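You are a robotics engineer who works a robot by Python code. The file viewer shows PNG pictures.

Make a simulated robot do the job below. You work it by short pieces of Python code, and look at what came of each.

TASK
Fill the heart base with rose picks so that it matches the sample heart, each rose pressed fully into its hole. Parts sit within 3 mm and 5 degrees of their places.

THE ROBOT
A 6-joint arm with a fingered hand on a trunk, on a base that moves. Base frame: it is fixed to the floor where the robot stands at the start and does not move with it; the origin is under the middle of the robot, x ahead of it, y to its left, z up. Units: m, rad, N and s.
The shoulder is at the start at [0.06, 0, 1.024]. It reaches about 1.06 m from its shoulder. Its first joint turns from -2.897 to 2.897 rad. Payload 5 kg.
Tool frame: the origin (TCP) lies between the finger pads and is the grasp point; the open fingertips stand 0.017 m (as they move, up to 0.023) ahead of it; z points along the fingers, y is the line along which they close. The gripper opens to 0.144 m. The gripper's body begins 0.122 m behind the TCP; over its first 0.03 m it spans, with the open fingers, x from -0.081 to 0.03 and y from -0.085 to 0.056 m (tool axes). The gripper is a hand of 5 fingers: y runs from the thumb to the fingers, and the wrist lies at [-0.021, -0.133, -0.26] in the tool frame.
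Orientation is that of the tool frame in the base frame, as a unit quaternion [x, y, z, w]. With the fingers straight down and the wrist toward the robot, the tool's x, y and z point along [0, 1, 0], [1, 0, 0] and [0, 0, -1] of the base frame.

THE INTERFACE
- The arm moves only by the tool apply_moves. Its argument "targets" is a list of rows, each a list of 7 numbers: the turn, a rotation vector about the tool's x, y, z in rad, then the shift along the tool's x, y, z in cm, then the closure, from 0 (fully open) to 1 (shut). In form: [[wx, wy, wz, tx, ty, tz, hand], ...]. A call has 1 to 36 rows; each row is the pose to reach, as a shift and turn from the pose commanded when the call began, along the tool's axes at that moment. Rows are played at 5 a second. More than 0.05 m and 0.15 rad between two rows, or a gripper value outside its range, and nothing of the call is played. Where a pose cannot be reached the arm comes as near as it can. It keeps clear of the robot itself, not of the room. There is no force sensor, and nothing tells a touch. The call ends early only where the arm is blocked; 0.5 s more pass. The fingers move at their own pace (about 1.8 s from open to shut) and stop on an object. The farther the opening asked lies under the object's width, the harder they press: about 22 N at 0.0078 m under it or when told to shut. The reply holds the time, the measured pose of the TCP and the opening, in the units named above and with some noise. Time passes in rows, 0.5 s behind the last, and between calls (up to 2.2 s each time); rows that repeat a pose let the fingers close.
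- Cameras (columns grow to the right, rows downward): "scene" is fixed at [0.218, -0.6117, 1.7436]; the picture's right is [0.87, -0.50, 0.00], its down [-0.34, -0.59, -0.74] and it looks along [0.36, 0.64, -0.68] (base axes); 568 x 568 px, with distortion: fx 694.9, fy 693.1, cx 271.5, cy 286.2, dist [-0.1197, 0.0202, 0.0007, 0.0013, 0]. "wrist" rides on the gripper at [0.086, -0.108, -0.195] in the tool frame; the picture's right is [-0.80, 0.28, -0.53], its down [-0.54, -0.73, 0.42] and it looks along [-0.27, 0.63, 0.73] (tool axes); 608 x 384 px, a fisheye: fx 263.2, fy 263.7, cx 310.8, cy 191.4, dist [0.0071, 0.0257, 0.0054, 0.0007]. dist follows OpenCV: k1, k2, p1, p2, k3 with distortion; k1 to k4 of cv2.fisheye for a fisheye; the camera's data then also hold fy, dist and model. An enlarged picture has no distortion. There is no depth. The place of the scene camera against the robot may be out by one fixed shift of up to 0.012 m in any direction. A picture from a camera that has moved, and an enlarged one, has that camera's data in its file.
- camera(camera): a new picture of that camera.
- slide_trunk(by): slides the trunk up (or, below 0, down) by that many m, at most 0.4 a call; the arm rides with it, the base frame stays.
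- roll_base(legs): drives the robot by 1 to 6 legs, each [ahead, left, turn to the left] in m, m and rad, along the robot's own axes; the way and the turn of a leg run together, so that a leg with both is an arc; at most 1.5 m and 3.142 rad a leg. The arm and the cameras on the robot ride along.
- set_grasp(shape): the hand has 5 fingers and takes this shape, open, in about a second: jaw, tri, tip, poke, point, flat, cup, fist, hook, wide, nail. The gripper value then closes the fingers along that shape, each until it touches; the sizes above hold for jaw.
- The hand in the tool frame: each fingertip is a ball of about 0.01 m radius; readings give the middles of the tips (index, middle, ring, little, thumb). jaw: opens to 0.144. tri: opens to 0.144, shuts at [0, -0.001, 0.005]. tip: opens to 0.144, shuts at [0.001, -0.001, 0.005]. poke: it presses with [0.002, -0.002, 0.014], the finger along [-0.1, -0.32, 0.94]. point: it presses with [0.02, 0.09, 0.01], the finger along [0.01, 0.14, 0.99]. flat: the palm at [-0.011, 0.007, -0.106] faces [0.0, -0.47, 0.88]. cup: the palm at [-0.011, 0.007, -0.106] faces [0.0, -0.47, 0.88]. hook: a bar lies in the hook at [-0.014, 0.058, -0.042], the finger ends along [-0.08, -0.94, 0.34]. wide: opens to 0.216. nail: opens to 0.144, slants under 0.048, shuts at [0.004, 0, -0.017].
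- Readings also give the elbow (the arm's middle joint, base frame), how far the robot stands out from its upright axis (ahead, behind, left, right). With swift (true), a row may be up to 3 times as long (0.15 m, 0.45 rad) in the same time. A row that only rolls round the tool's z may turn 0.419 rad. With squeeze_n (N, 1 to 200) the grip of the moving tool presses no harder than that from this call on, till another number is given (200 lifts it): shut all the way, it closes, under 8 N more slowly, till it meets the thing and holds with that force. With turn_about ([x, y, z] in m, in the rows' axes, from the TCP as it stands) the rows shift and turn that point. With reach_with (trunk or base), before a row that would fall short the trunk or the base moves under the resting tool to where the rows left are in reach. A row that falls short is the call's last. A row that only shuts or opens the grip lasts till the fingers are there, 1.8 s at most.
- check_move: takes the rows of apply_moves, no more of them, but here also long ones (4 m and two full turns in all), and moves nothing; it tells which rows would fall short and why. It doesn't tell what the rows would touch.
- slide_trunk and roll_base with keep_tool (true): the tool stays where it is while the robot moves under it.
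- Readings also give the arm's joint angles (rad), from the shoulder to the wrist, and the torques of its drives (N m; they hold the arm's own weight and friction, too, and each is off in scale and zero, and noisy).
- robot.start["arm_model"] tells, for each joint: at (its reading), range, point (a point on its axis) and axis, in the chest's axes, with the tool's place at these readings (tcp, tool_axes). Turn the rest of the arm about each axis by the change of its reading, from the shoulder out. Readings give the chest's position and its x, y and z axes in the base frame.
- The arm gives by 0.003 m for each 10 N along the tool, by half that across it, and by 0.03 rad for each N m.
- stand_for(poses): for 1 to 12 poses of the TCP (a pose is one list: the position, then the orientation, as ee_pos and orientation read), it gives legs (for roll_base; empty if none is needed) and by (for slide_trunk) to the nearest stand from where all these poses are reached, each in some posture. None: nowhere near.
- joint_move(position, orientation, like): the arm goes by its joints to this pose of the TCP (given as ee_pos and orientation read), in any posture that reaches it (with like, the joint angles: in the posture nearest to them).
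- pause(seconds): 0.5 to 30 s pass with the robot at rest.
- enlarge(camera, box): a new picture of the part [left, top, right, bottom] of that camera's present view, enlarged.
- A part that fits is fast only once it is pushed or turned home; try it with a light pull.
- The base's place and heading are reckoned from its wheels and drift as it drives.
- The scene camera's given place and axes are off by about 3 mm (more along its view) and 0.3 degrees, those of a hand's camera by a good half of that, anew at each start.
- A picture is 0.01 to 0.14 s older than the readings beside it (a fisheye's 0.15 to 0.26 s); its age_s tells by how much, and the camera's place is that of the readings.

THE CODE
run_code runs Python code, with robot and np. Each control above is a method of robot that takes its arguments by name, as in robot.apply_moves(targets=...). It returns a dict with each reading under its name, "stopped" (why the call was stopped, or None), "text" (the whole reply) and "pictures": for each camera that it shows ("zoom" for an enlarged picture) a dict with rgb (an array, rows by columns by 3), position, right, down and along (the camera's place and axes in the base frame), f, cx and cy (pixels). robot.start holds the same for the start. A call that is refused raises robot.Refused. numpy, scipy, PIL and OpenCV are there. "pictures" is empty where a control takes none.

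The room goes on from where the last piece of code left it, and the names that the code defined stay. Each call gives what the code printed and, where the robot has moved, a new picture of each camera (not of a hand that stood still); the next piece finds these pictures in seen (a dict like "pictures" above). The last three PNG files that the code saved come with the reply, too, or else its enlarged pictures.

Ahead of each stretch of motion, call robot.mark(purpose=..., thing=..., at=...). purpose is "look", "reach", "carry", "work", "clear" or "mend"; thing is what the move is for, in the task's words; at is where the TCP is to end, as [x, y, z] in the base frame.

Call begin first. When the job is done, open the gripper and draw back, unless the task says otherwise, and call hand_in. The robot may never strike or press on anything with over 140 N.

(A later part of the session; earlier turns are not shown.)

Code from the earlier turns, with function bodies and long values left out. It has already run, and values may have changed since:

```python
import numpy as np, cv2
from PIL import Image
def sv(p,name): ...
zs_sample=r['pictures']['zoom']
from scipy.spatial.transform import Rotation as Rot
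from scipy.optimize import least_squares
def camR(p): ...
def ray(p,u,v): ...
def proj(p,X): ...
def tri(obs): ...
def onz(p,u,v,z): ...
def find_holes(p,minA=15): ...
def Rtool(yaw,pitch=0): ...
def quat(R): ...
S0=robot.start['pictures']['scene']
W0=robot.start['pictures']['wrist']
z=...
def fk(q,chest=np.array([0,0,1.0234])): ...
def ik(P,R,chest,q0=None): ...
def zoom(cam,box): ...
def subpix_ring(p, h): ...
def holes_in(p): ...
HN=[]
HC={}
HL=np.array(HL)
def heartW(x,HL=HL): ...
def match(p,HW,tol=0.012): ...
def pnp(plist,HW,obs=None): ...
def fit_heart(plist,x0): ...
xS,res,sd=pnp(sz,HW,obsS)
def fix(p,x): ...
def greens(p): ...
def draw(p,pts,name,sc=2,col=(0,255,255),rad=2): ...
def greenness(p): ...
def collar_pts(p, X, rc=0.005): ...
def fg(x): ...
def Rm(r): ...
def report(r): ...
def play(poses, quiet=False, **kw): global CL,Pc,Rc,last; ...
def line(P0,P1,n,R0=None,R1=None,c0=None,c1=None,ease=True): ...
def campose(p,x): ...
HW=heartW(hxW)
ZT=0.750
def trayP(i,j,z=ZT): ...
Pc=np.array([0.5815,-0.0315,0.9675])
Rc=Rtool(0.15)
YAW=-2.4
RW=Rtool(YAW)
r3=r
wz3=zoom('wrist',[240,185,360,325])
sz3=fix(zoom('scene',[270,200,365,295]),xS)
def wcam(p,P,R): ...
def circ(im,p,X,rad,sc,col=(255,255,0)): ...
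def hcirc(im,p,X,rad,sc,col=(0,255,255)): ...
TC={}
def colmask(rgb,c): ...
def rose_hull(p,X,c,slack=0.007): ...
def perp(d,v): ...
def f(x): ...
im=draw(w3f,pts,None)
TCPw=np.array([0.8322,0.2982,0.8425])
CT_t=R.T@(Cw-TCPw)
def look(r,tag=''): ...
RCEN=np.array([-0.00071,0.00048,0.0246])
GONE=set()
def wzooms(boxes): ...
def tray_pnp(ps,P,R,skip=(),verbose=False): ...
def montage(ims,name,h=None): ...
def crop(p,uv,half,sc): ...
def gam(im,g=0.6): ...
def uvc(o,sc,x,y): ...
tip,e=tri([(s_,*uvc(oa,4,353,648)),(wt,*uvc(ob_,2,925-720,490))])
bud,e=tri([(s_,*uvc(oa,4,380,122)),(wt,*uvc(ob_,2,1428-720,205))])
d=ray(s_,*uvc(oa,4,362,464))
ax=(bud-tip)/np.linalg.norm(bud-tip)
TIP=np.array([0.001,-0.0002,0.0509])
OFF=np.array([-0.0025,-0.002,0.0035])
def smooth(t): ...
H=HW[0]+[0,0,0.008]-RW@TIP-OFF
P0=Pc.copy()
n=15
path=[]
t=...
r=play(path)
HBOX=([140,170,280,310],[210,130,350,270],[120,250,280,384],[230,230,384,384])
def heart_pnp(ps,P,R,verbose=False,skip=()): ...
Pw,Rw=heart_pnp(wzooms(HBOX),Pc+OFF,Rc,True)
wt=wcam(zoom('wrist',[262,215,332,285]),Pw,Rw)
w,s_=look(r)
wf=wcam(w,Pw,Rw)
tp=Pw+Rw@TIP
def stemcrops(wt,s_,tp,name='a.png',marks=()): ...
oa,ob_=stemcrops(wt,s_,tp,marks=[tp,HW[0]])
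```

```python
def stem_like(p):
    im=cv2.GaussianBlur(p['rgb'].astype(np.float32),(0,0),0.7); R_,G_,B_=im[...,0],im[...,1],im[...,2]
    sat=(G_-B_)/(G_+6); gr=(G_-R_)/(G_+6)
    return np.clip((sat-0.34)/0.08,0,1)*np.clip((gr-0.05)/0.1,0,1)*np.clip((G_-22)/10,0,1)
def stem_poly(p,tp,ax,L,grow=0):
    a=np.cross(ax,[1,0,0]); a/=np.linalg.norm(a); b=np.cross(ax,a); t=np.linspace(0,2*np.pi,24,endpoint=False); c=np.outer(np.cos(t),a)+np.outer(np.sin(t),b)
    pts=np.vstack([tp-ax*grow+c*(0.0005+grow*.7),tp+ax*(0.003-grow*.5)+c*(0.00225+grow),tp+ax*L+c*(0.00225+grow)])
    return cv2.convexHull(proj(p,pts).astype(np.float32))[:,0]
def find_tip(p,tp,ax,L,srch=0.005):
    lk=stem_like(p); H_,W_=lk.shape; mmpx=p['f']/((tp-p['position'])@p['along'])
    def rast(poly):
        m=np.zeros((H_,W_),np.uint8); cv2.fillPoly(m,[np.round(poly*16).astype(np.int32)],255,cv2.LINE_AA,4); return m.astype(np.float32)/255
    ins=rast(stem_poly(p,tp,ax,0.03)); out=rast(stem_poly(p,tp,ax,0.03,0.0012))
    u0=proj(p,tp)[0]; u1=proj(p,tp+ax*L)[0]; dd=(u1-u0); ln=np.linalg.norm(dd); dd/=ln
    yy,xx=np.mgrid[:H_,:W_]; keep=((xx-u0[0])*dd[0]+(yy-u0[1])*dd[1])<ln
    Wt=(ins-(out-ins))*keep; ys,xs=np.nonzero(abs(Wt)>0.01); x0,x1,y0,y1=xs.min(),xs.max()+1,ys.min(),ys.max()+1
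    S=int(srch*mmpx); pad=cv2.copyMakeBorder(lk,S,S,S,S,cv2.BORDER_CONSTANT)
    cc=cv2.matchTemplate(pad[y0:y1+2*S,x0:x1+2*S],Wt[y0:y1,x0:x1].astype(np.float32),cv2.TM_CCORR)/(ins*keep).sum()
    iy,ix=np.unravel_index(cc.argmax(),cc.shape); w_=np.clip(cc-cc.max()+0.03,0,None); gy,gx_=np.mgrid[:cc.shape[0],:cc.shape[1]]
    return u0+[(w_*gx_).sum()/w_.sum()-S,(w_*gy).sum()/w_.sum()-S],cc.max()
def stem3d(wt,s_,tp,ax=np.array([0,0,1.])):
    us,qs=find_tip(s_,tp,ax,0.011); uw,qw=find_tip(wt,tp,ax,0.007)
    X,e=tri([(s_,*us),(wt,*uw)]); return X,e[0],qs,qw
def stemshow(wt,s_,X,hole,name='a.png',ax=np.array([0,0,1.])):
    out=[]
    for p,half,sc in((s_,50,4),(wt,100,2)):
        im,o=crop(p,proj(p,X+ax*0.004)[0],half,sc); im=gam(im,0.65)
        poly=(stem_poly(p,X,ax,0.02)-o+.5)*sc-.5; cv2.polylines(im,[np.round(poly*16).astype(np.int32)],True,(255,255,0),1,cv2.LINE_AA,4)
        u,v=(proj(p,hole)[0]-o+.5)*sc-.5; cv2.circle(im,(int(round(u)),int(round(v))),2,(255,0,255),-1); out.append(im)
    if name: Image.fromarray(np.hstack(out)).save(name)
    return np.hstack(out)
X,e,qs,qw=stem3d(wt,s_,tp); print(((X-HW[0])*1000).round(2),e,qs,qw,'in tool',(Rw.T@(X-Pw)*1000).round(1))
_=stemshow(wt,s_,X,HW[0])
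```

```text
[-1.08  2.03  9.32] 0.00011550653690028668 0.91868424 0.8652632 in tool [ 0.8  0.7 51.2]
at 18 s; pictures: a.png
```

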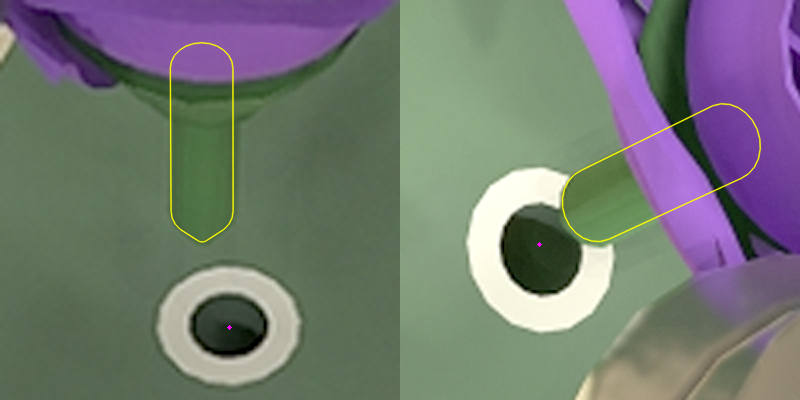

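```python
TIPm=Rw.T@(X-Pw); d=X-HW[0]; B=Pc-d   # commanded pose at which the tip is at the mouth of the hole
r=play([(B+[0,0,z],RW,1.0) for z in(0.007,0.004,0.0,-0.005,-0.010,-0.012)]); print(r['fingertips'],r['joint torques'])
def state(skip=()):
    Pw,Rw=heart_pnp(wzooms(HBOX),Pc+OFF,Rc,True,skip)
    print('TCP world',Pw.round(4),'off',((Pw-Pc)*1000).round(1),'rot',(Rot.from_matrix(Rw@Rc.T).as_rotvec()*1000).round(1))
    wt=wcam(zoom('wrist',[262,215,332,285]),Pw,Rw); X=Pc+OFF+[0,0,-0.015]; u,v=proj(fix(S0,xS),X)[0]
    return Pw,Rw,wt,fix(zoom('scene',[u-47,v-47,u+48,v+48]),xS)
OFF=np.array([-0.004,0.0004,0.005]); wt0=wt
Pw,Rw,wt,s_=state(); print('tip if unslipped',((Pw+Rw@TIPm-HW[0])*1000).round(1))
def shift_in_hand(w0,w1,c):
    a=colmask(w0['rgb'],c); g0=cv2.cvtColor(w0['rgb'],cv2.COLOR_RGB2GRAY); g1=cv2.cvtColor(w1['rgb'],cv2.COLOR_RGB2GRAY)
    m0=cv2.moments(a); m1=cv2.moments(colmask(w1['rgb'],c)); return np.array([m1['m10']/m1['m00']-m0['m10']/m0['m00'],m1['m01']/m1['m00']-m0['m01']/m0['m00']])
print('shift px',shift_in_hand(wt0,wt,'v'))
montage([wt['rgb'],draw(s_,[HW[0]],None,1,rad=1)],'a.png')
```

```text
t 19.2 stop None pos [0.5761, 0.0046, 0.7844] err mm [-0.3  2.5  0.3] rot mrad [-1.3  4.3  2.3] gap 0.0294
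[[0.0121, 0.025, 0.0059], [-0.0132, 0.0255, 0.0055], [-0.0354, -0.0055, -0.0924], [-0.052, -0.0081, -0.1], [0.0004, -0.0265, 0.005]] [-1.22, -12.75, -0.11, -13.48, 1.17, -0.62, 0.09]
holes ['B1', 'C1', 'C2', 'D2', 'E3'] rms mm 0.015
TCP world [0.5713 0.0013 0.7891] off [-5.1 -0.8  5.1] rot [-0.5  2.6  0.9]
tip if unslipped [ -0.7  -1.  -12.1]
shift px [-0.34804239  2.29938542]
at 19 s; pictures: scene, wrist, a.png
```

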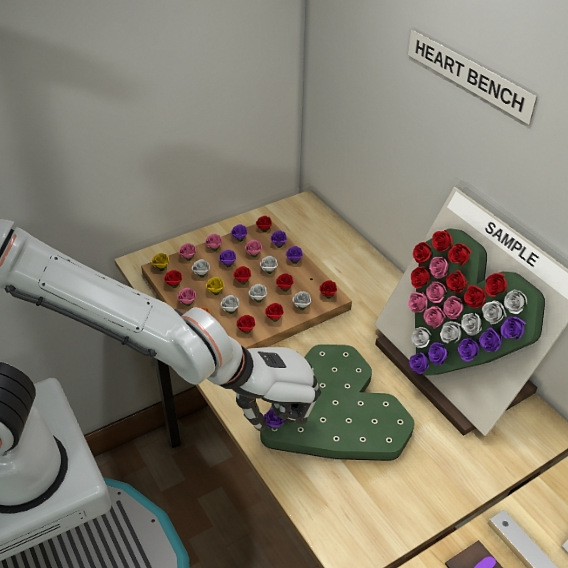

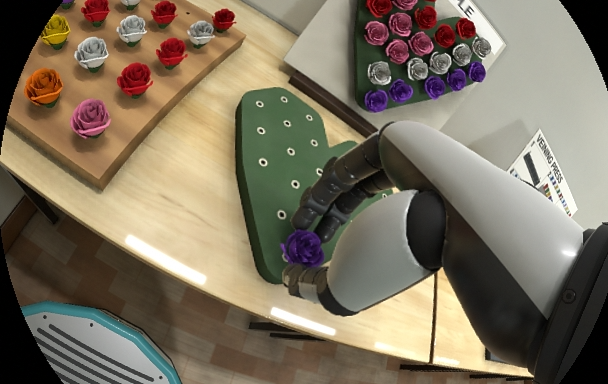

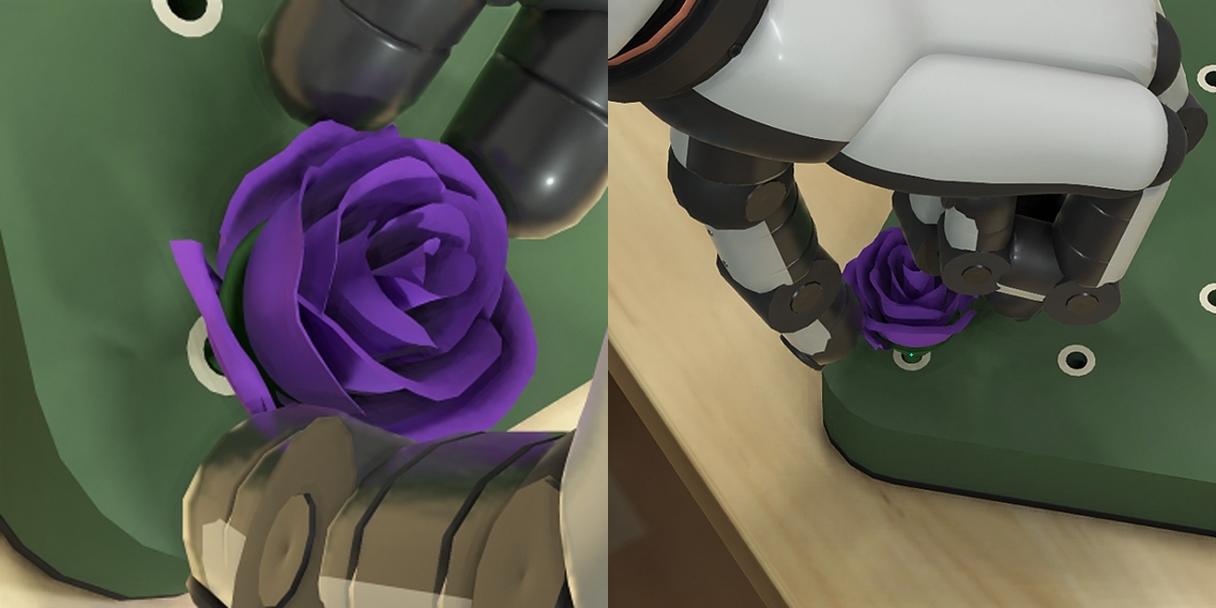

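```python
robot.mark(purpose='work',thing='press the purple rose home in the tip hole',at=(B+[0,0,-0.023]).tolist())
B=B+[0.0004,0.0005,0]
r=play([(B+[0,0,z],RW,1.0) for z in(-0.015,-0.018,-0.021,-0.023,-0.023)]); print(r['fingertips'],r['joint torques'])
HBOX=([215,70,345,200],[140,170,280,310],[210,150,340,280],[120,250,280,384],[230,230,384,384])
Pw,Rw,wt,s_=state(); print('tip if unslipped',((Pw+Rw@TIPm-HW[0])*1000).round(1))
print('shift px',shift_in_hand(wt0,wt,'v'))
montage([wt['rgb'],draw(s_,[HW[0]],None,1,rad=1)],'a.png')
```

```text
t 20.5 stop None pos [0.5769, 0.0048, 0.7769] err mm [0.1 2.2 3.8] rot mrad [-2.8  2.9  2.3] gap 0.0294
[[0.0129, 0.0251, 0.0043], [-0.0132, 0.0255, 0.0055], [-0.0354, -0.0055, -0.0924], [-0.052, -0.0081, -0.1], [0.0004, -0.0265, 0.005]] [-0.2, -9.81, -0.51, -11.22, 0.77, -0.87, -0.01]
holes ['C1', 'C2', 'D1', 'D2', 'E1', 'E2', 'E3', 'F1', 'F2'] rms mm 0.016
TCP world [0.5718 0.0026 0.7806] off [-5.   0.   7.5] rot [-2.7  0.5  1.6]
tip if unslipped [ -0.1   0.1 -20.6]
shift px [0.63071499 4.56434164]
at 21 s; pictures: scene, wrist, a.png
```

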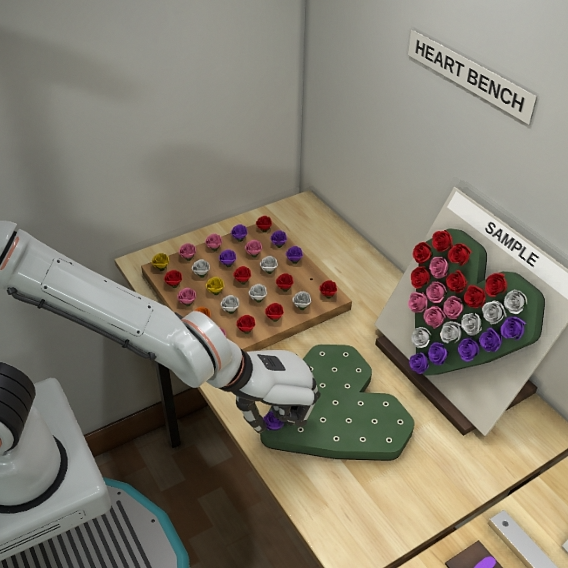

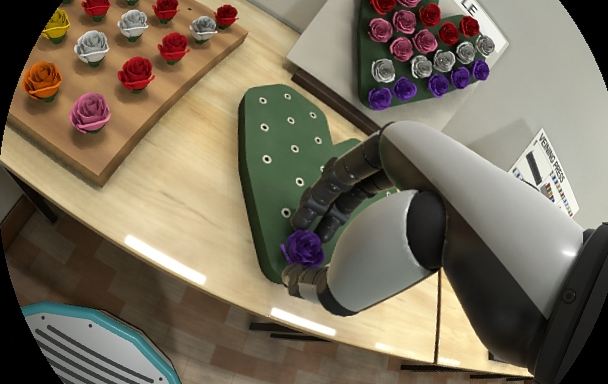

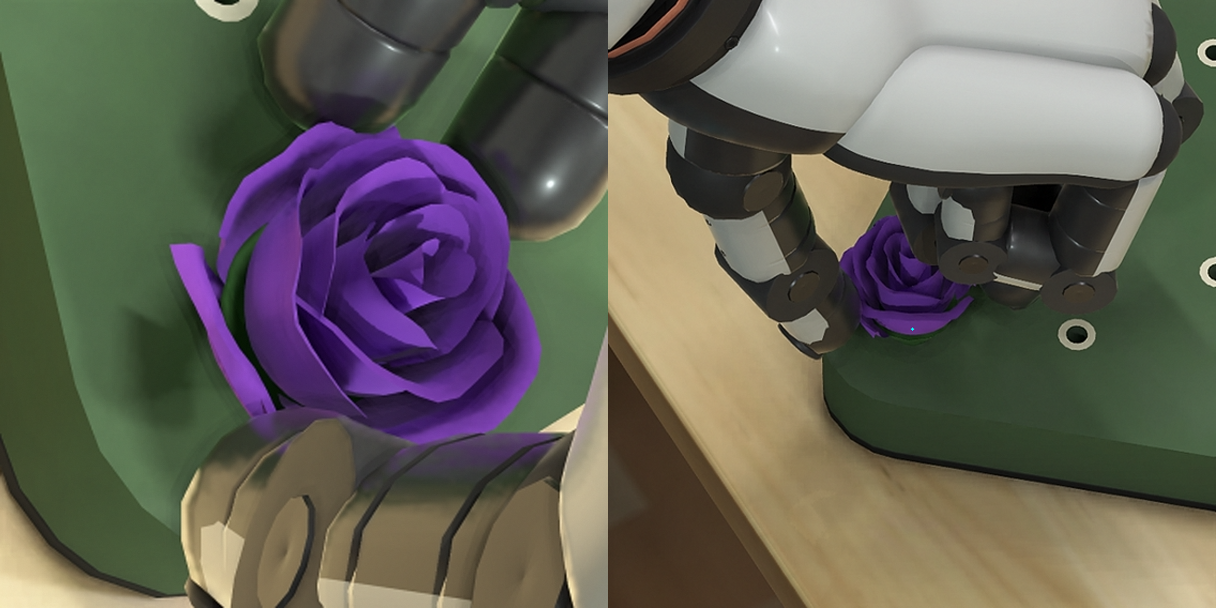

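```python
wt1=wt; s1=s_; Pw1=Pw
robot.mark(purpose='work',thing='light pull on the purple rose in the tip hole',at=(B+[0,0,-0.016]).tolist())
r=play([(B+[0,0,z],RW,1.0) for z in(-0.0215,-0.0205,-0.019,-0.0175,-0.016)],squeeze_n=1.5); print(r['fingertips'],r['joint torques'])
Pw,Rw,wt,s_=state(); print('tip if unslipped',((Pw+Rw@TIPm-HW[0])*1000).round(1))
print('shift px',shift_in_hand(wt0,wt,'v'), 'expected if it stayed',proj(wt,Pw1)[0]-proj(wt1,Pw1)[0])
montage([wt['rgb'],draw(s_,[HW[0]],None,1,rad=1)],'a.png')
```

```text
t 22.0 stop None pos [0.576, 0.0055, 0.7803] err mm [-0.8  2.9  0.2] rot mrad [-1.3  4.3 -0.5] gap 0.0311
[[0.0129, 0.0251, 0.0043], [-0.0122, 0.0268, 0.0064], [-0.0356, -0.0092, -0.0841], [-0.0525, -0.011, -0.0925], [0.0014, -0.0277, 0.0058]] [-0.98, -13.59, 0.59, -13.97, 1.14, -0.54, 0.18]
holes ['C1', 'C2', 'D1', 'D2', 'E1', 'E2', 'E3', 'F1', 'F2'] rms mm 0.017
TCP world [0.5721 0.0023 0.7833] off [-4.7 -0.3  3.2] rot [-1.8  2.4  1.6]
tip if unslipped [  0.   -0.1 -17.9]
shift px [-13.81755811  13.51329022] expected if it stayed [-15.86054503   7.17973254]
at 22 s; pictures: scene, wrist, a.png
```

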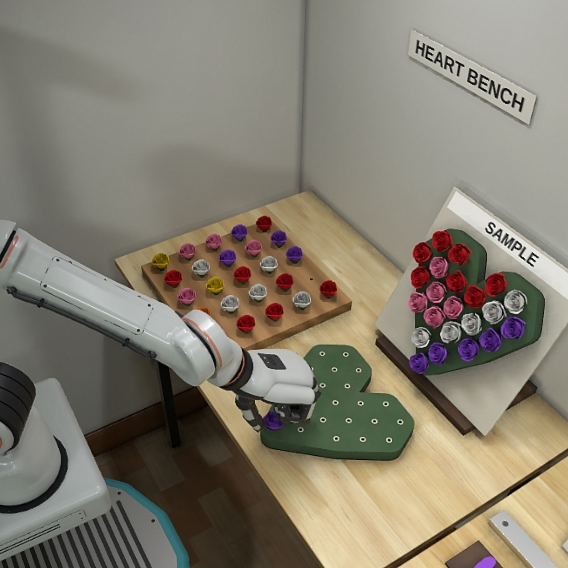

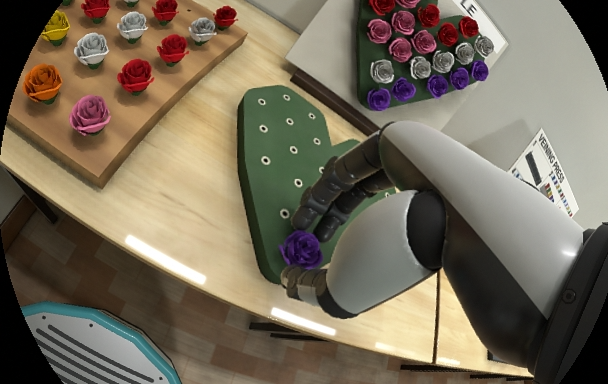

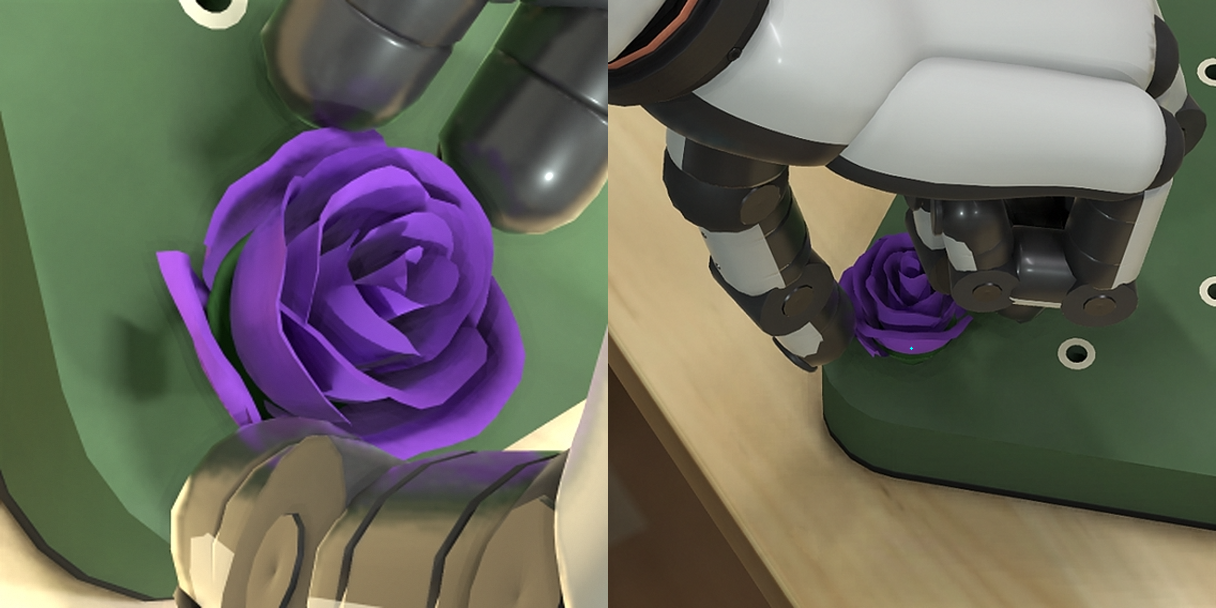

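```python
def rho(r):
    F=np.array(r['fingertips'])[[0,1,4]]*1000
    A=np.c_[2*F[:,0],2*F[:,1],np.ones(3)]; c=np.linalg.solve(A,(F[:,:2]**2).sum(1)); return c[:2].round(1),np.sqrt(c[2]+c[0]**2+c[1]**2).round(1),F[:,2].round(1)
for zs in [(-0.013,-0.0105,-0.010),(-0.007,-0.0045,-0.004)]:
    r=play([(B+[0,0,z],RW,1.0) for z in zs]); 
    Pw,Rw,wt,s_=state(); print('TCP height',((Pw[2]-ZT)*1000).round(1),rho(r),'shift',shift_in_hand(wt1,wt,'v').round(1),(proj(wt,Pw1)[0]-proj(wt1,Pw1)[0]).round(1))
montage([wt['rgb'],draw(s_,[HW[0],HW[0]+[0,0,0.0365]],None,1,rad=1)],'a.png')
```

```text
t 23.1 stop None pos [0.5762, 0.0052, 0.7872] err mm [-0.6  2.6  1.1] rot mrad [-2.8  2.9  2.3] gap 0.0293
holes ['C1', 'C2', 'D1', 'D2', 'D3', 'E1', 'E2', 'E3', 'F1', 'F2'] rms mm 0.038
TCP world [0.572  0.0026 0.7915] off [-4.8  0.   5.4] rot [-3.2  2.8  1.7]
TCP height 41.5 (array([-4. ,  1.6]), np.float64(26.2), array([5.6, 5.8, 4.7])) shift [-48.8  11. ] [-52.3  25.9]
t 24.2 stop None pos [0.5763, 0.0041, 0.7931] err mm [-0.5  1.5  1. ] rot mrad [-2.8  0.1  2.3] gap 0.0184
holes ['B1', 'C1', 'C2', 'D1', 'D2', 'D3', 'E1', 'E2', 'E3', 'F1', 'F2'] rms mm 0.022
TCP world [0.5724 0.0025 0.7966] off [-4.4 -0.1  4.5] rot [-2.   1.3  1.7]
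TCP height 46.6 (array([-3.4,  2.1]), np.float64(22.3), array([5.8, 6.2, 4.5])) shift [-86.    4.4] [-77.4  39.9]
at 24 s; pictures: scene, wrist, a.png
```

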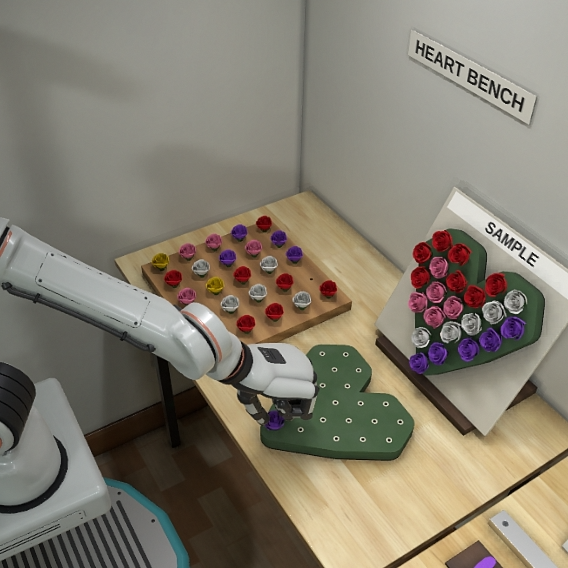

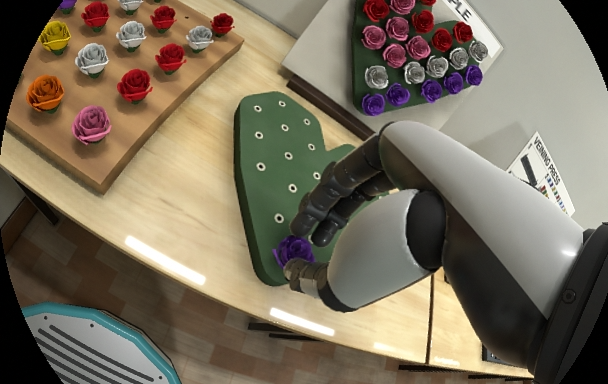

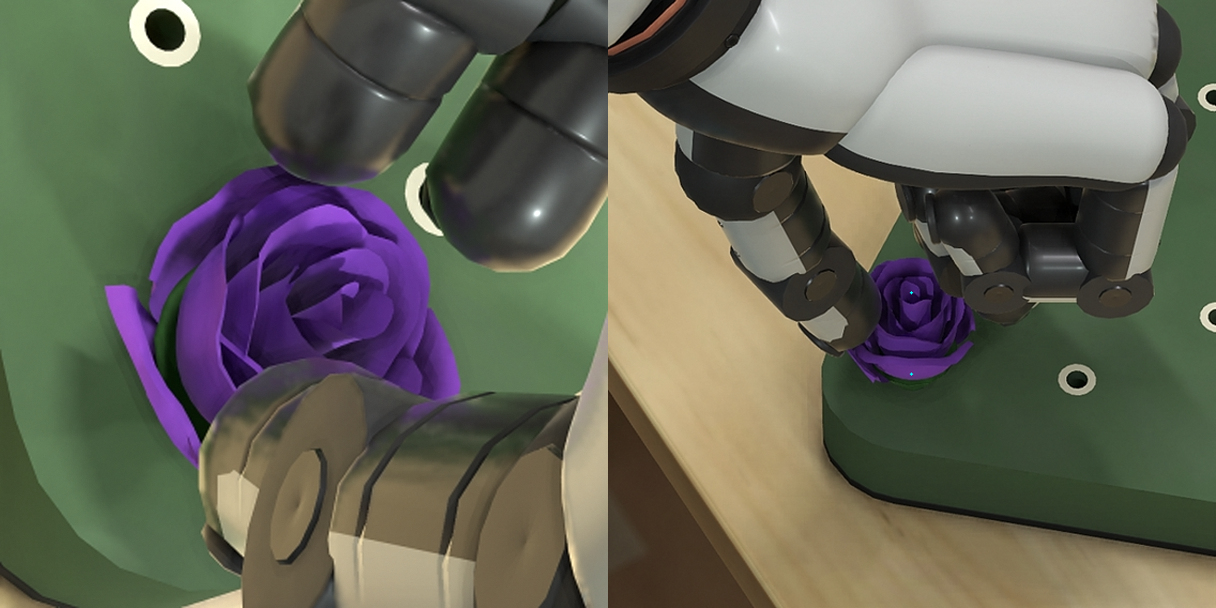

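```python
HI={n:i for i,n in enumerate(HN)}
NB={i:[j for j in range(22) if j!=i and np.linalg.norm(HL[i]-HL[j])<0.066] for i in range(22)}
def clear(i,nb,psi,op=0.003):
    # least horizontal distance of a fingertip centre from the axis of a set neighbour (heart frame)
    c,s=np.cos(np.radians(psi)),np.sin(np.radians(psi)); Rz=np.array([[c,-s],[s,c]]); m=1
    for o in(0,op):
        for f_ in([0.0248+o,0.0125],[0.0248+o,-0.0125],[-0.028-o,0]):
            q=HL[i,:2]+Rz@f_
            for j in nb: m=min(m,np.linalg.norm(q-HL[j,:2]))
    return m
from functools import lru_cache
PSI=[0,-17,17,-43,43]
@lru_cache(None)
def opts(i,nb): return [(psi,clear(i,nb,psi)) for psi in PSI]
def search(psis,width=4000):
    beam={frozenset([0]):(0,[])}
    for step in range(21):
        nx={}
        for S,(c,seq) in beam.items():
            lastI=seq[-1][0] if seq else 0
            for i in range(22):
                if i in S: continue
                nb=tuple(j for j in NB[i] if j in S); o=[x for x in opts(i,nb) if x[0] in psis]
                full=[x for x in o if x[1]>=0.029]
                if full: psi,d=min(full,key=lambda x:abs(x[0])); cost=abs(psi)/200; mode='grip'
                else:
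                    psi,d=max(o,key=lambda x:x[1]-abs(x[0])*2e-5); cost=1+(0 if d>0.023 else 3); mode='top'
                cost+=np.linalg.norm(HL[i]-HL[lastI])*0.5
                S2=S|{i}
                if S2 not in nx or nx[S2][0]>c+cost: nx[S2]=(c+cost,seq+[(i,psi,mode,round(d*1000,1))])
        def heur(S):
            e=sum(1 for i in range(22) for j in NB[i] if j>i and not(i in S and j in S) and np.linalg.norm(HL[i]-HL[j])<0.05)
            return max(0,e-2*(22-len(S)))*1.0+0.02*e
        beam=dict(sorted(nx.items(),key=lambda kv:kv[1][0]+heur(kv[0]))[:width])
    return list(beam.values())[0]
for psis in([0],[0,-17,17],PSI):
    c,seq=search(psis,2500); print(psis,round(c,2),sum(m=='top' for _,_,m,_ in seq)); print([(HN[i],psi,m,d) for i,psi,m,d in seq])
```

```text
[0] 23.63 17
[('C2', 0, 'grip', 1000), ('C3', 0, 'grip', np.float64(40.9)), ('C4', 0, 'grip', np.float64(40.9)), ('D4', 0, 'top', np.float64(23.9)), ('D3', 0, 'top', np.float64(23.9)), ('C1', 0, 'grip', np.float64(40.9)), ('D2', 0, 'top', np.float64(23.9)), ('D1', 0, 'top', np.float64(23.9)), ('E2', 0, 'top', np.float64(23.9)), ('E3', 0, 'top', np.float64(23.9)), ('E4', 0, 'top', np.float64(23.9)), ('D5', 0, 'top', np.float64(23.9)), ('E5', 0, 'top', np.float64(23.9)), ('E6', 0, 'top', np.float64(23.9)), ('F4', 0, 'top', np.float64(23.9)), ('F3', 0, 'top', np.float64(23.9)), ('F2', 0, 'top', np.float64(23.9)), ('E1', 0, 'top', np.float64(23.9)), ('F1', 0, 'top', np.float64(23.9)), ('B1', 0, 'top', np.float64(21.3)), ('B2', 0, 'top', np.float64(21.3))]
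[0, -17, 17] 17.32 10
[('C1', 0, 'grip', 1000), ('D1', -17, 'grip', np.float64(32.9)), ('D2', 17, 'grip', np.float64(32.7)), ('D3', 0, 'grip', np.float64(40.9)), ('C4', 0, 'grip', 1000), ('D4', -17, 'grip', np.float64(32.9)), ('D5', 17, 'grip', np.float64(32.7)), ('E5', 0, 'top', np.float64(23.9)), ('E4', 0, 'top', np.float64(23.9)), ('E3', 0, 'top', np.float64(23.9)), ('E2', 0, 'top', np.float64(23.9)), ('E1', -17, 'grip', np.float64(32.7)), ('F1', 0, 'top', np.float64(23.9)), ('F2', 0, 'top', np.float64(23.9)), ('B1', -17, 'grip', np.float64(32.9)), ('B2', 17, 'grip', np.float64(32.7)), ('C3', -17, 'top', np.float64(16.2)), ('C2', -17, 'top', np.float64(16.2)), ('E6', 17, 'grip', np.float64(32.7)), ('F4', 0, 'top', np.float64(23.9)), ('F3', 0, 'top', np.float64(23.9))]
[0, -17, 17, -43, 43] 9.94 8
[('B1', -17, 'grip', np.float64(32.9)), ('B2', 17, 'grip', np.float64(32.7)), ('C4', 0, 'grip', np.float64(47.1)), ('D4', -17, 'grip', np.float64(32.9)), ('D5', 17, 'grip', np.float64(32.7)), ('C3', 43, 'grip', np.float64(30.7)), ('D3', -17, 'grip', np.float64(32.7)), ('C2', 43, 'grip', np.float64(30.7)), ('D2', -17, 'grip', np.float64(32.7)), ('C1', 43, 'grip', np.float64(32.7)), ('D1', -17, 'grip', np.float64(32.7)), ('E2', 0, 'top', np.float64(23.9)), ('E1', -17, 'grip', np.float64(32.7)), ('F1', 0, 'top', np.float64(23.9)), ('E3', 0, 'top', np.float64(23.9)), ('F2', 0, 'top', np.float64(23.9)), ('E4', 0, 'top', np.float64(23.9)), ('E5', 0, 'top', np.float64(23.9)), ('E6', 17, 'grip', np.float64(32.7)), ('F4', 0, 'top', np.float64(23.9)), ('F3', 0, 'top', np.float64(23.9))]
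at 24 s; pictures: none, as the robot has not moved
```

```python
PLAN=[(HN[i],psi,m) for i,psi,m,d in seq]
def on_tool_plane(p0,u,v,x):
    p=wcam(p0,np.zeros(3),np.eye(3)); d=ray(p,u,v); return (p['position']+d*(x-p['position'][0])/d[0])*1000
print('index tip',on_tool_plane(wz3,655/2,220/2,0.0134).round(1),'DIP disc',on_tool_plane(wz3,690/2,35/2,0.0134+0.009).round(1))
wq=r3['pictures']['wrist']
print('PIP approx',on_tool_plane(wq,345,157,0.0134+0.01).round(1),'MCP',on_tool_plane(wq,388,135,0.0134+0.012).round(1))
# middle finger outline in the scene picture, on the plane x_tool=-0.011
def s_on_tool(p,u,v,x,P,R):
    o=R.T@(p['position']-P); d=R.T@ray(p,u,v); return (o+d*(x-o[0])/d[0])*1000
print('middle tip',s_on_tool(sz3,355,282,-0.011,TCPw,RW).round(1),'little PIP disc',s_on_tool(sz3,418,238,-0.066,TCPw,RW).round(1))
z=zoom('wrist',[280,110,420,250]); zt=wcam(z,np.zeros(3),np.eye(3))
im=cv2.resize(z['rgb'],None,fx=1.5,fy=1.5)
for y in np.arange(0,0.081,0.02):
    uv=proj(zt,np.array([[0.013,y,0.02],[0.013,y,-0.12]]))*1.5; cv2.line(im,tuple(uv[0].astype(int)),tuple(uv[1].astype(int)),(0,255,255),1); cv2.putText(im,f'y{y*1000:.0f}',tuple(uv[0].astype(int)),0,0.5,(255,0,0),1)
for zz in np.arange(0.02,-0.121,-0.02):
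    uv=proj(zt,np.array([[0.013,0,zz],[0.013,0.08,zz]]))*1.5; cv2.line(im,tuple(uv[0].astype(int)),tuple(uv[1].astype(int)),(255,255,0),1); cv2.putText(im,f'z{zz*1000:.0f}',tuple(uv[1].astype(int)),0,0.5,(255,0,0),1)
Image.fromarray(im).save('a.png'); print(last['fingertips'])
```

```text
index tip [13.4 35.2  6.6] DIP disc [22.4 52.6 -5.6]
Traceback (most recent call last):
  File "code36", line 6, in <module>
    wq=r3['pictures']['wrist']
       ~~~~~~~~~~~~~~^^^^^^^^^
KeyError: 'wrist'
at 24 s; pictures: none, as the robot has not moved
```

```python
z=zoom('wrist',[280,110,420,250]); zt=wcam(z,np.zeros(3),np.eye(3))
im=gam(cv2.resize(z['rgb'],None,fx=1.5,fy=1.5),0.7)
for y in np.arange(0,0.081,0.02):
    uv=proj(zt,np.array([[0.013,y,0.02],[0.013,y,-0.12]]))*1.5; cv2.line(im,tuple(uv[0].astype(int).tolist()),tuple(uv[1].astype(int).tolist()),(0,255,255),1); cv2.putText(im,f'y{y*1000:.0f}',tuple(uv[0].astype(int).tolist()),0,0.5,(255,0,0),1)
for zz in np.arange(0.02,-0.121,-0.02):
    uv=proj(zt,np.array([[0.013,0,zz],[0.013,0.08,zz]]))*1.5; cv2.line(im,tuple(uv[0].astype(int).tolist()),tuple(uv[1].astype(int).tolist()),(255,255,0),1); cv2.putText(im,f'z{zz*1000:.0f}',tuple(uv[1].astype(int).tolist()),0,0.5,(255,0,0),1)
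Image.fromarray(im).save('a.png'); print(last['fingertips'])
```

```text
[[0.012, 0.0182, 0.0058], [-0.0129, 0.0223, 0.0062], [-0.035, -0.0096, -0.0794], [-0.051, -0.011, -0.0883], [0.0003, -0.0199, 0.0045]]
at 24 s; pictures: a.png
```

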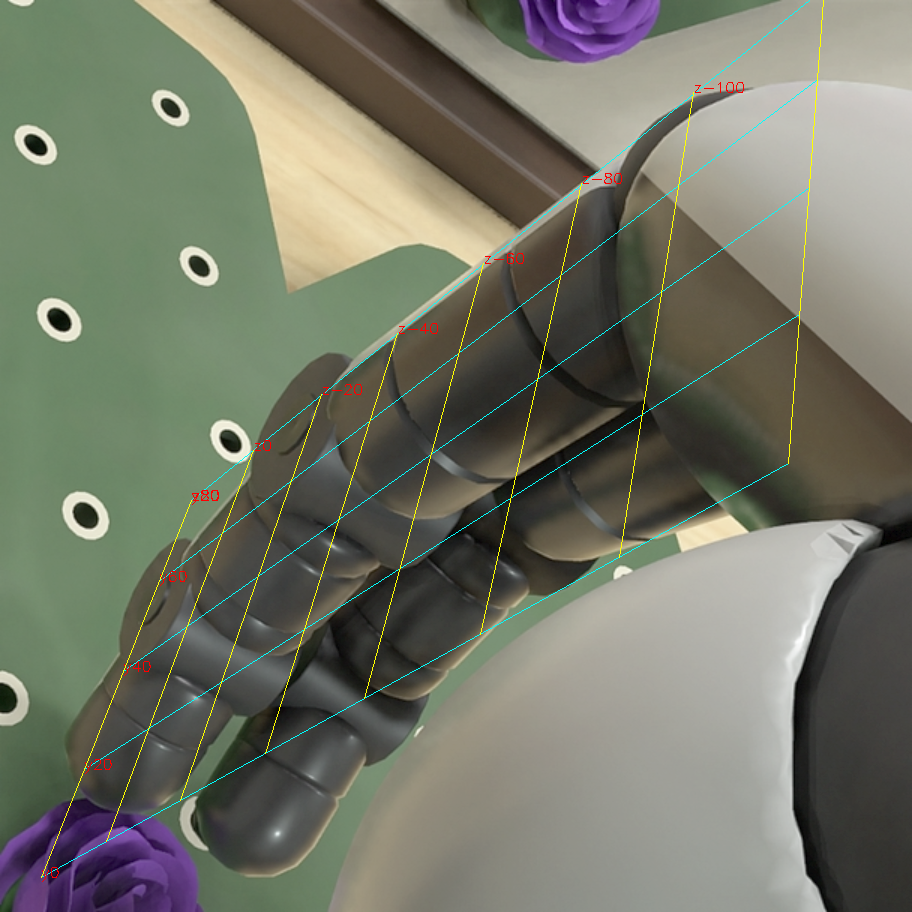

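```python
print('DIP',on_tool_plane(z,157/1.5,603/1.5,0.0215).round(1),'PIP',on_tool_plane(z,295/1.5,432/1.5,0.0225).round(1))
print('sample buds');
W2=wcam(last['pictures']['wrist'],Pw,Rw); S2=fix(zs_sample,xS)
for a,b in [((95,460),(373,103)),((154,432),(398,95)),((102,382),(376,74)),((249,419),(433,90)),((193,367),(412,70))]:
    X,e=tri([(S2,*a),(W2,*b)]); print(X.round(4),np.round(e[0],4))
chest=np.array([0.1,0.169,0.8835])
for yaw in(-44,46):
    print(yaw)
    for ij in [(2,2),(2,-2),(-2,1),(-2,-2),(0,0),(-1,2)]:
        for zz in (0.78,0.86):
            q,e=ik(trayP(*ij,zz),Rtool(yaw),chest,[0.,0.1,0,1.9,0,0.9,-0.3]); print('  ',ij,zz,q.round(2),round(e,4))
for n,psi,m in PLAN:
    q,e=ik(HW[HI[n]]+[0,0,0.03],Rtool(psi-2.4),chest,[0.5,0.1,0,1.9,0.4,0.7,-1.1]); print(n,psi,m,HC[n],q.round(2),round(e,4))
```

```text
DIP [21.5 35.7 -6.5] PIP [ 22.5  52.  -37.1]
sample buds
Traceback (most recent call last):
  File "code38", line 4, in <module>
    W2=wcam(last['pictures']['wrist'],Pw,Rw); S2=fix(zs_sample,xS)
            ~~~~~~~~~~~~~~~~^^^^^^^^^
KeyError: 'wrist'
at 24 s; pictures: none, as the robot has not moved
```

```python
W2=wcam(seen['wrist'],Pw,Rw); S2=fix(zs_sample,xS)
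for a,b in [((95,460),(373,103)),((154,432),(398,95)),((102,382),(376,74)),((249,419),(433,90)),((193,367),(412,70))]:
    X,e=tri([(S2,*a),(W2,*b)]); print(X.round(4),np.round(e[0],4))
chest=np.array([0.1,0.169,0.8835])
for yaw in(-44,46):
    print(yaw)
    for ij in [(2,2),(2,-2),(-2,1),(-2,-2),(0,0),(-1,2)]:
        for zz in (0.78,0.86):
            q,e=ik(trayP(*ij,zz),Rtool(yaw),chest,[0.,0.1,0,1.9,0,0.9,-0.3]); print('  ',ij,zz,q.round(2),round(e,4))
for n,psi,m in PLAN:
    q,e=ik(HW[HI[n]]+[0,0,0.03],Rtool(psi-2.4),chest,[0.5,0.1,0,1.9,0.4,0.7,-1.1]); print(n,psi,m,HC[n],q.round(2),round(e,4))
Image.fromarray(np.zeros((8,8,3),np.uint8)).save('a.png')
```

```text
[ 0.8507 -0.0339  0.8021] 0.0015
[ 0.8681 -0.0572  0.8368] 0.0001
[ 0.8702 -0.0084  0.8362] 0.0025
[ 0.8901 -0.1006  0.8789] 0.0013
[ 0.8933 -0.0515  0.876 ] 0.0027
-44
   (2, 2) 0.78 [-0.62  0.81  0.    1.   -1.11  1.51  1.13] 0.0
   (2, 2) 0.86 [-0.62  0.79  0.    0.83 -1.16  1.7   0.94] 0.0
   (2, -2) 0.78 [-0.25  0.48  0.    1.54 -1.    1.04  1.13] 0.0
   (2, -2) 0.86 [-0.25  0.42  0.    1.42 -0.97  1.21  0.95] 0.0
   (-2, 1) 0.78 [-0.83  0.13  0.    2.01 -1.1   1.35  1.58] 0.0
   (-2, 1) 0.86 [-0.83  0.05  0.    1.9  -1.13  1.53  1.38] 0.0
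   (-2, -2) 0.78 [-0.42 -0.18  0.    2.35 -1.08  1.03  1.42] 0.0
   (-2, -2) 0.86 [-0.42 -0.28  0.    2.23 -1.04  1.23  1.17] 0.0
   (0, 0) 0.78 [-0.56  0.29  0.    1.81 -1.08  1.19  1.4 ] 0.0
   (0, 0) 0.86 [-0.56  0.21  0.    1.7  -1.08  1.36  1.21] 0.0
   (-1, 2) 0.78 [-0.83  0.37  0.    1.7  -1.11  1.42  1.5 ] 0.0
   (-1, 2) 0.86 [-0.83  0.3   0.    1.59 -1.14  1.59  1.31] 0.0
46
   (2, 2) 0.78 [-0.35  0.61  0.    1.32  0.25  0.77 -0.93] 0.0
   (2, 2) 0.86 [-0.35  0.57  0.    1.2   0.12  0.95 -0.89] 0.0
   (2, -2) 0.78 [ 0.07  0.52  0.    1.46  0.42  0.97 -1.52] 0.0
   (2, -2) 0.86 [ 0.07  0.47  0.    1.35  0.29  1.13 -1.44] 0.0
   (-2, 1) 0.78 [-0.41 -0.09  0.    2.26  0.46  0.5  -1.  ] 0.0
   (-2, 1) 0.86 [-0.41 -0.19  0.    2.15  0.23  0.72 -0.85] 0.0
   (-2, -2) 0.78 [ 0.14 -0.16  0.    2.33  0.59  0.86 -1.73] 0.0
   (-2, -2) 0.86 [ 0.14 -0.26  0.    2.21  0.39  1.05 -1.58] 0.0
   (0, 0) 0.78 [-0.18  0.19  0.    1.94  0.52  0.68 -1.31] 0.0
   (0, 0) 0.86 [-0.18  0.11  0.    1.83  0.33  0.86 -1.18] 0.0
   (-1, 2) 0.78 [-0.49  0.14  0.    2.01  0.35  0.49 -0.82] 0.0
   (-1, 2) 0.86 [-0.49  0.05  0.    1.9   0.16  0.7  -0.72] 0.0
B1 -17 grip w [ 0.36 -0.16  0.    2.33 -0.05  0.38 -0.15] 0.0
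B2 17 grip v [ 0.64  0.02  0.    2.14  0.59  0.83 -1.67] 0.0
C4 0 grip v [ 0.61  0.1   0.    2.05  0.53  0.62 -1.25] 0.0
D4 -17 grip w [ 0.45  0.11  0.    2.03  0.08  0.41 -0.36] 0.0
D5 17 grip v [ 0.66  0.3   0.    1.8   0.52  0.9  -1.63] 0.0
C3 43 grip w [ 0.63  0.27  0.    1.84  0.43  1.19 -2.07] 0.0
D3 -17 grip p [ 0.35  0.07  0.    2.08 -0.08  0.39 -0.13] 0.0
C2 43 grip p [ 0.55  0.21  0.    1.92  0.47  1.12 -2.  ] 0.0
D2 -17 grip p [ 0.25  0.04  0.    2.12 -0.27  0.4   0.13] 0.0
C1 43 grip p [ 0.46  0.16  0.    1.98  0.51  1.04 -1.93] 0.0
D1 -17 grip r [ 0.14  0.03  0.    2.14 -0.45  0.42  0.38] 0.0
E2 0 top p [ 0.27  0.15  0.    1.98  0.24  0.45 -0.63] 0.0
E1 -17 grip r [ 0.08  0.12  0.    2.02 -0.52  0.46  0.47] 0.0
F1 0 top r [ 0.2   0.24  0.    1.87  0.13  0.46 -0.48] 0.0
E3 0 top r [ 0.36  0.18  0.    1.95  0.34  0.5  -0.81] 0.0
F2 0 top r [ 0.29  0.26  0.    1.84  0.24  0.5  -0.66] 0.0
E4 0 top r [ 0.45  0.22  0.    1.89  0.4   0.55 -0.96] 0.0
E5 0 top w [ 0.53  0.27  0.    1.83  0.43  0.62 -1.08] 0.0
E6 17 grip v [ 0.65  0.41  0.    1.63  0.47  0.94 -1.59] 0.0
F4 0 top w [ 0.53  0.39  0.    1.66  0.38  0.66 -1.05] 0.0
F3 0 top r [ 0.46  0.34  0.    1.74  0.36  0.6  -0.95] 0.0
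at 24 s; pictures: a.png
```

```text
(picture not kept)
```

```python
PICK=dict(B1=(1,-2),B2=(2,0),C4=(2,1),D4=(1,0),D5=(0,1),C3=(0,-1),D3=(1,1),C2=(-2,-2),D2=(0,2),C1=(-2,0),D1=(2,-2),E2=(-1,2),E1=(1,-1),F1=(0,0),E3=(0,-2),F2=(-1,-2),E4=(2,2),E5=(-1,1),E6=(1,2),F4=(-1,-1),F3=(-2,1))
assert all(TC[v]==HC[k] for k,v in PICK.items()) and len(set(PICK.values()))==21
PL={n:(psi-2.4,m) for n,psi,m in PLAN}; ORDER=[n for n,_,_ in PLAN]; DONE=['A1']
CNAME=dict(r='red',p='pink',w='white',v='purple')
def pick_yaw(n):
    i,j=PICK[n]
    return PL[n][0] if ((i==2 or (i+1,j) in GONE) and j<2) else 46.0
OFFD=[(np.array([.838,.301]),-2.4,np.array([-2.6,-1.8,3.6])*1e-3),(np.array([.576,.003]),-2.4,np.array([-4.6,0.1,5.2])*1e-3)]
def offpred(xy,yaw):
    ft=lambda p,y:np.array([1,(p[0]-.7)/.15,(p[1]-.2)/.2,np.sin(np.radians(y))/.6,(1-np.cos(np.radians(y)))/.6])
    A=np.array([ft(p,y) for p,y,_ in OFFD]); Y=np.array([o for *_,o in OFFD]); L=np.diag([1e-3,.1,.1,.1,.3])
    return ft(xy,yaw)@np.linalg.solve(A.T@A+L,A.T@Y)
def rise_travel(P1,R1,c1,pre,zc,fall_rows=4,lead=1):
    # pre: first rows (vertical); then one flowing arc at height zc, sinking to P1 at its end
    P0,R0,c0=pre[-1]; P0=np.array(P0); D_=np.linalg.norm((P1-P0)[:2]); w=Rot.from_matrix(R0.T@R1).as_rotvec()
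    n=int(np.ceil(max(1.5*D_/0.046,1.5*np.linalg.norm(w)/0.14,6))); N=n+lead; o=list(pre)
    for k in range(1,N+1):
        s=smooth(k/n); p=P0+(P1-P0)*s
        p[2]=P0[2]+(zc-P0[2])*np.sin(min(k/3,1)*np.pi/2)+(P1[2]-zc)*smooth((k-(N-fall_rows))/fall_rows)
        o.append((p,R0@Rot.from_rotvec(w*s).as_matrix(),c0+(c1-c0)*min(1,k/4)))
    o.append((np.array(P1),R1,c1)); return o
COPEN=0.685; HOV=0.060
def to_tray(n,pre):
    global OFF,RW,YAW
    ij=PICK[n]; YAW=pick_yaw(n); R1=Rtool(YAW); T=trayP(*ij); off1=offpred(T[:2],YAW)
    P1=T+[0,0,HOV]-R1@np.array([0.0005,0.0008,0])-off1
    robot.mark(purpose='reach',thing=f'{CNAME[HC[n]]} rose pick in the tray',at=(P1-[0,0,HOV-0.032]).tolist())
    r=play(rise_travel(P1,R1,COPEN,pre,ZT+0.080-off1[2])); OFF=off1; RW=R1; return r
def tray_hole(p,X):
    uv=proj(p,X)[0]; dist=(X-p['position'])@p['along']
    if dist<0.05: return None
    t=np.linspace(0,2*np.pi,30); c=np.c_[np.cos(t),np.sin(t),0*t]; ring=proj(p,X+0.011*c); A0=cv2.contourArea(proj(p,X+0.0027*c).astype(np.float32))
    H_,W_=p['rgb'].shape[:2]
    if ring.min()<1 or ring[:,0].max()>W_-2 or ring[:,1].max()>H_-2: return None
    roi=np.zeros((H_,W_),np.uint8); cv2.fillPoly(roi,[ring.round().astype(np.int32)],1)
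    g=cv2.GaussianBlur(p['rgb'][...,0].astype(np.float32),(0,0),0.6); med=np.median(g[roi>0]); mc=np.median(p['rgb'][roi>0],0)
    if not(mc[0]>1.15*mc[1]>1.15*1.1*mc[2]): return None
    m=((g<0.72*med)&(roi>0)).astype(np.uint8); cs,_=cv2.findContours(m,cv2.RETR_EXTERNAL,cv2.CHAIN_APPROX_NONE); best=None
    for c_ in cs:
        h=cv2.convexHull(c_); A=cv2.contourArea(h)
        if 0.6*A0<A<1.35*A0 and cv2.contourArea(c_)>0.85*A:
            M=cv2.moments(h); best=(M['m10']/M['m00'],M['m01']/M['m00'])
    return best
def tray_pnp(ps,P,R,skip=(),verbose=False):
    for it in range(2):
        ob=[]
        for p0 in ps:
            p=wcam(p0,P,R)
            for ij,c in TC.items():
                if ij in skip: continue
                if ij in GONE:
                    h=tray_hole(p,trayP(*ij))
                    if h: ob.append((p,ij,ray(p,*h),np.zeros(3)))
                else:
                    h=rose_hull(p,trayP(*ij),c)
                    if h and 930<h['area']<1260: ob.append((p,ij,h['cen'],RCEN))
        def f(x):
            Rr=Rot.from_rotvec(x[3:]).as_matrix()
            return np.concatenate([perp(Rr@d,trayP(*ij)+o-p['position']-x[:3]) for p,ij,d,o in ob]+[x[3:]*0.06,x[:3]*0.03])
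        s=least_squares(f,np.zeros(6),loss='soft_l1',f_scale=4e-4,x_scale=1e-3); s=least_squares(f,s.x,loss='cauchy',f_scale=4e-4,x_scale=1e-3)
        Rn=Rot.from_rotvec(s.x[3:]).as_matrix()@R; Pn=P+R@CT_t+s.x[:3]-Rn@CT_t; moved=np.linalg.norm(Pn-P); P,R=Pn,Rn
        if moved<0.002: break
    res=np.median(np.linalg.norm(f(s.x)[:-6].reshape(-1,3),axis=1))*1000
    if verbose: print('tray marks',len({o[1] for o in ob}),'of them holes',len({o[1] for o in ob if o[1] in GONE}),'med res mm',res.round(2))
    global PNPQ; PNPQ=(len({o[1] for o in ob}),res)
    return Pn,Rn
def boxes_for(P,R,pts,size=130):
    p=wcam(W0,P,R); uv=proj(p,np.array(pts)); ok=(uv[:,0]>30)&(uv[:,0]<580)&(uv[:,1]>15)&(uv[:,1]<370); uv=list(uv[ok]); B_=[]
    while uv and len(B_)<7:
        U=np.array(uv); cand=[np.clip(c+d,size/2,[608-size/2,384-size/2]) for c in U for d in([0,0],[25,25],[-25,25],[25,-25],[-25,-25])]
        cnt=[(abs(U-c).max(1)<size/2-22).sum() for c in cand]; c=cand[int(np.argmax(cnt))]
        if max(cnt)==0: break
        B_.append([c[0]-size/2,c[1]-size/2,c[0]+size/2,c[1]+size/2]); uv=[u for u in uv if abs(u-c).max()>=size/2-22]
    return B_
def tray_look(n,show=True):
    global Pw,Rw,OFF
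    ps=wzooms(boxes_for(Pc+OFF,Rc,[trayP(*ij,ZT+(0 if ij in GONE else .024)) for ij in TC],140))
    Pw,Rw=tray_pnp(ps,Pc+OFF,Rc,verbose=True); dO=Pw-Pc-OFF; OFF=Pw-Pc; OFFD.append((Pc[:2].copy(),YAW,OFF.copy()))
    print('off',(OFF*1000).round(1),'vs pred',(dO*1000).round(1),'rot',(Rot.from_matrix(Rw@Rc.T).as_rotvec()*1000).round(1),'rose in tool',(Rw.T@(trayP(*PICK[n])-Pw)*1000).round(1))
    if show:
        w=wcam(zoom('wrist',[230,185,360,315]),Pw,Rw); im=draw(w,[trayP(*PICK[n],ZT+0.0365)],None,1); 
        u,v=proj(fix(S0,xS),HW[HI[DONE[-1]]]+[0,0,.02])[0]; s_=fix(zoom('scene',[u-47,v-47,u+48,v+48]),xS)
        montage([im,draw(s_,[HW[HI[k]]+[0,0,.0365] for k in DONE],None,1,rad=1)],'a.png',h=450)
P0=Pc.copy()
robot.mark(purpose='clear',thing='purple rose in the tip hole',at=(P0+[0,0,0.02]).tolist())
r=to_tray('B1',[(P0+[0,0,0.003],Rc,0.76),(P0+[0,0,0.014],Rc,0.73)]); print(r['fingertips'])
tray_look('B1')
```

```text
t 27.4 stop None pos [0.7734, 0.2368, 0.8047] err mm [-1.3  2.6 -1.3] rot mrad [-3.   3.4  1.7] gap 0.0457
[[0.0117, 0.033, 0.0049], [-0.0123, 0.0335, 0.0049], [-0.035, -0.0096, -0.0794], [-0.051, -0.011, -0.0883], [-0.0006, -0.0338, 0.0035]]
tray marks 20 of them holes 0 med res mm 0.19
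off [-2.8 -0.3  1.6] vs pred [ 0.3  1.1 -2.4] rot [-0.7  6.4  2.9] rose in tool [-0.3  0.1 57.6]
at 27 s; pictures: scene, wrist, a.png
```

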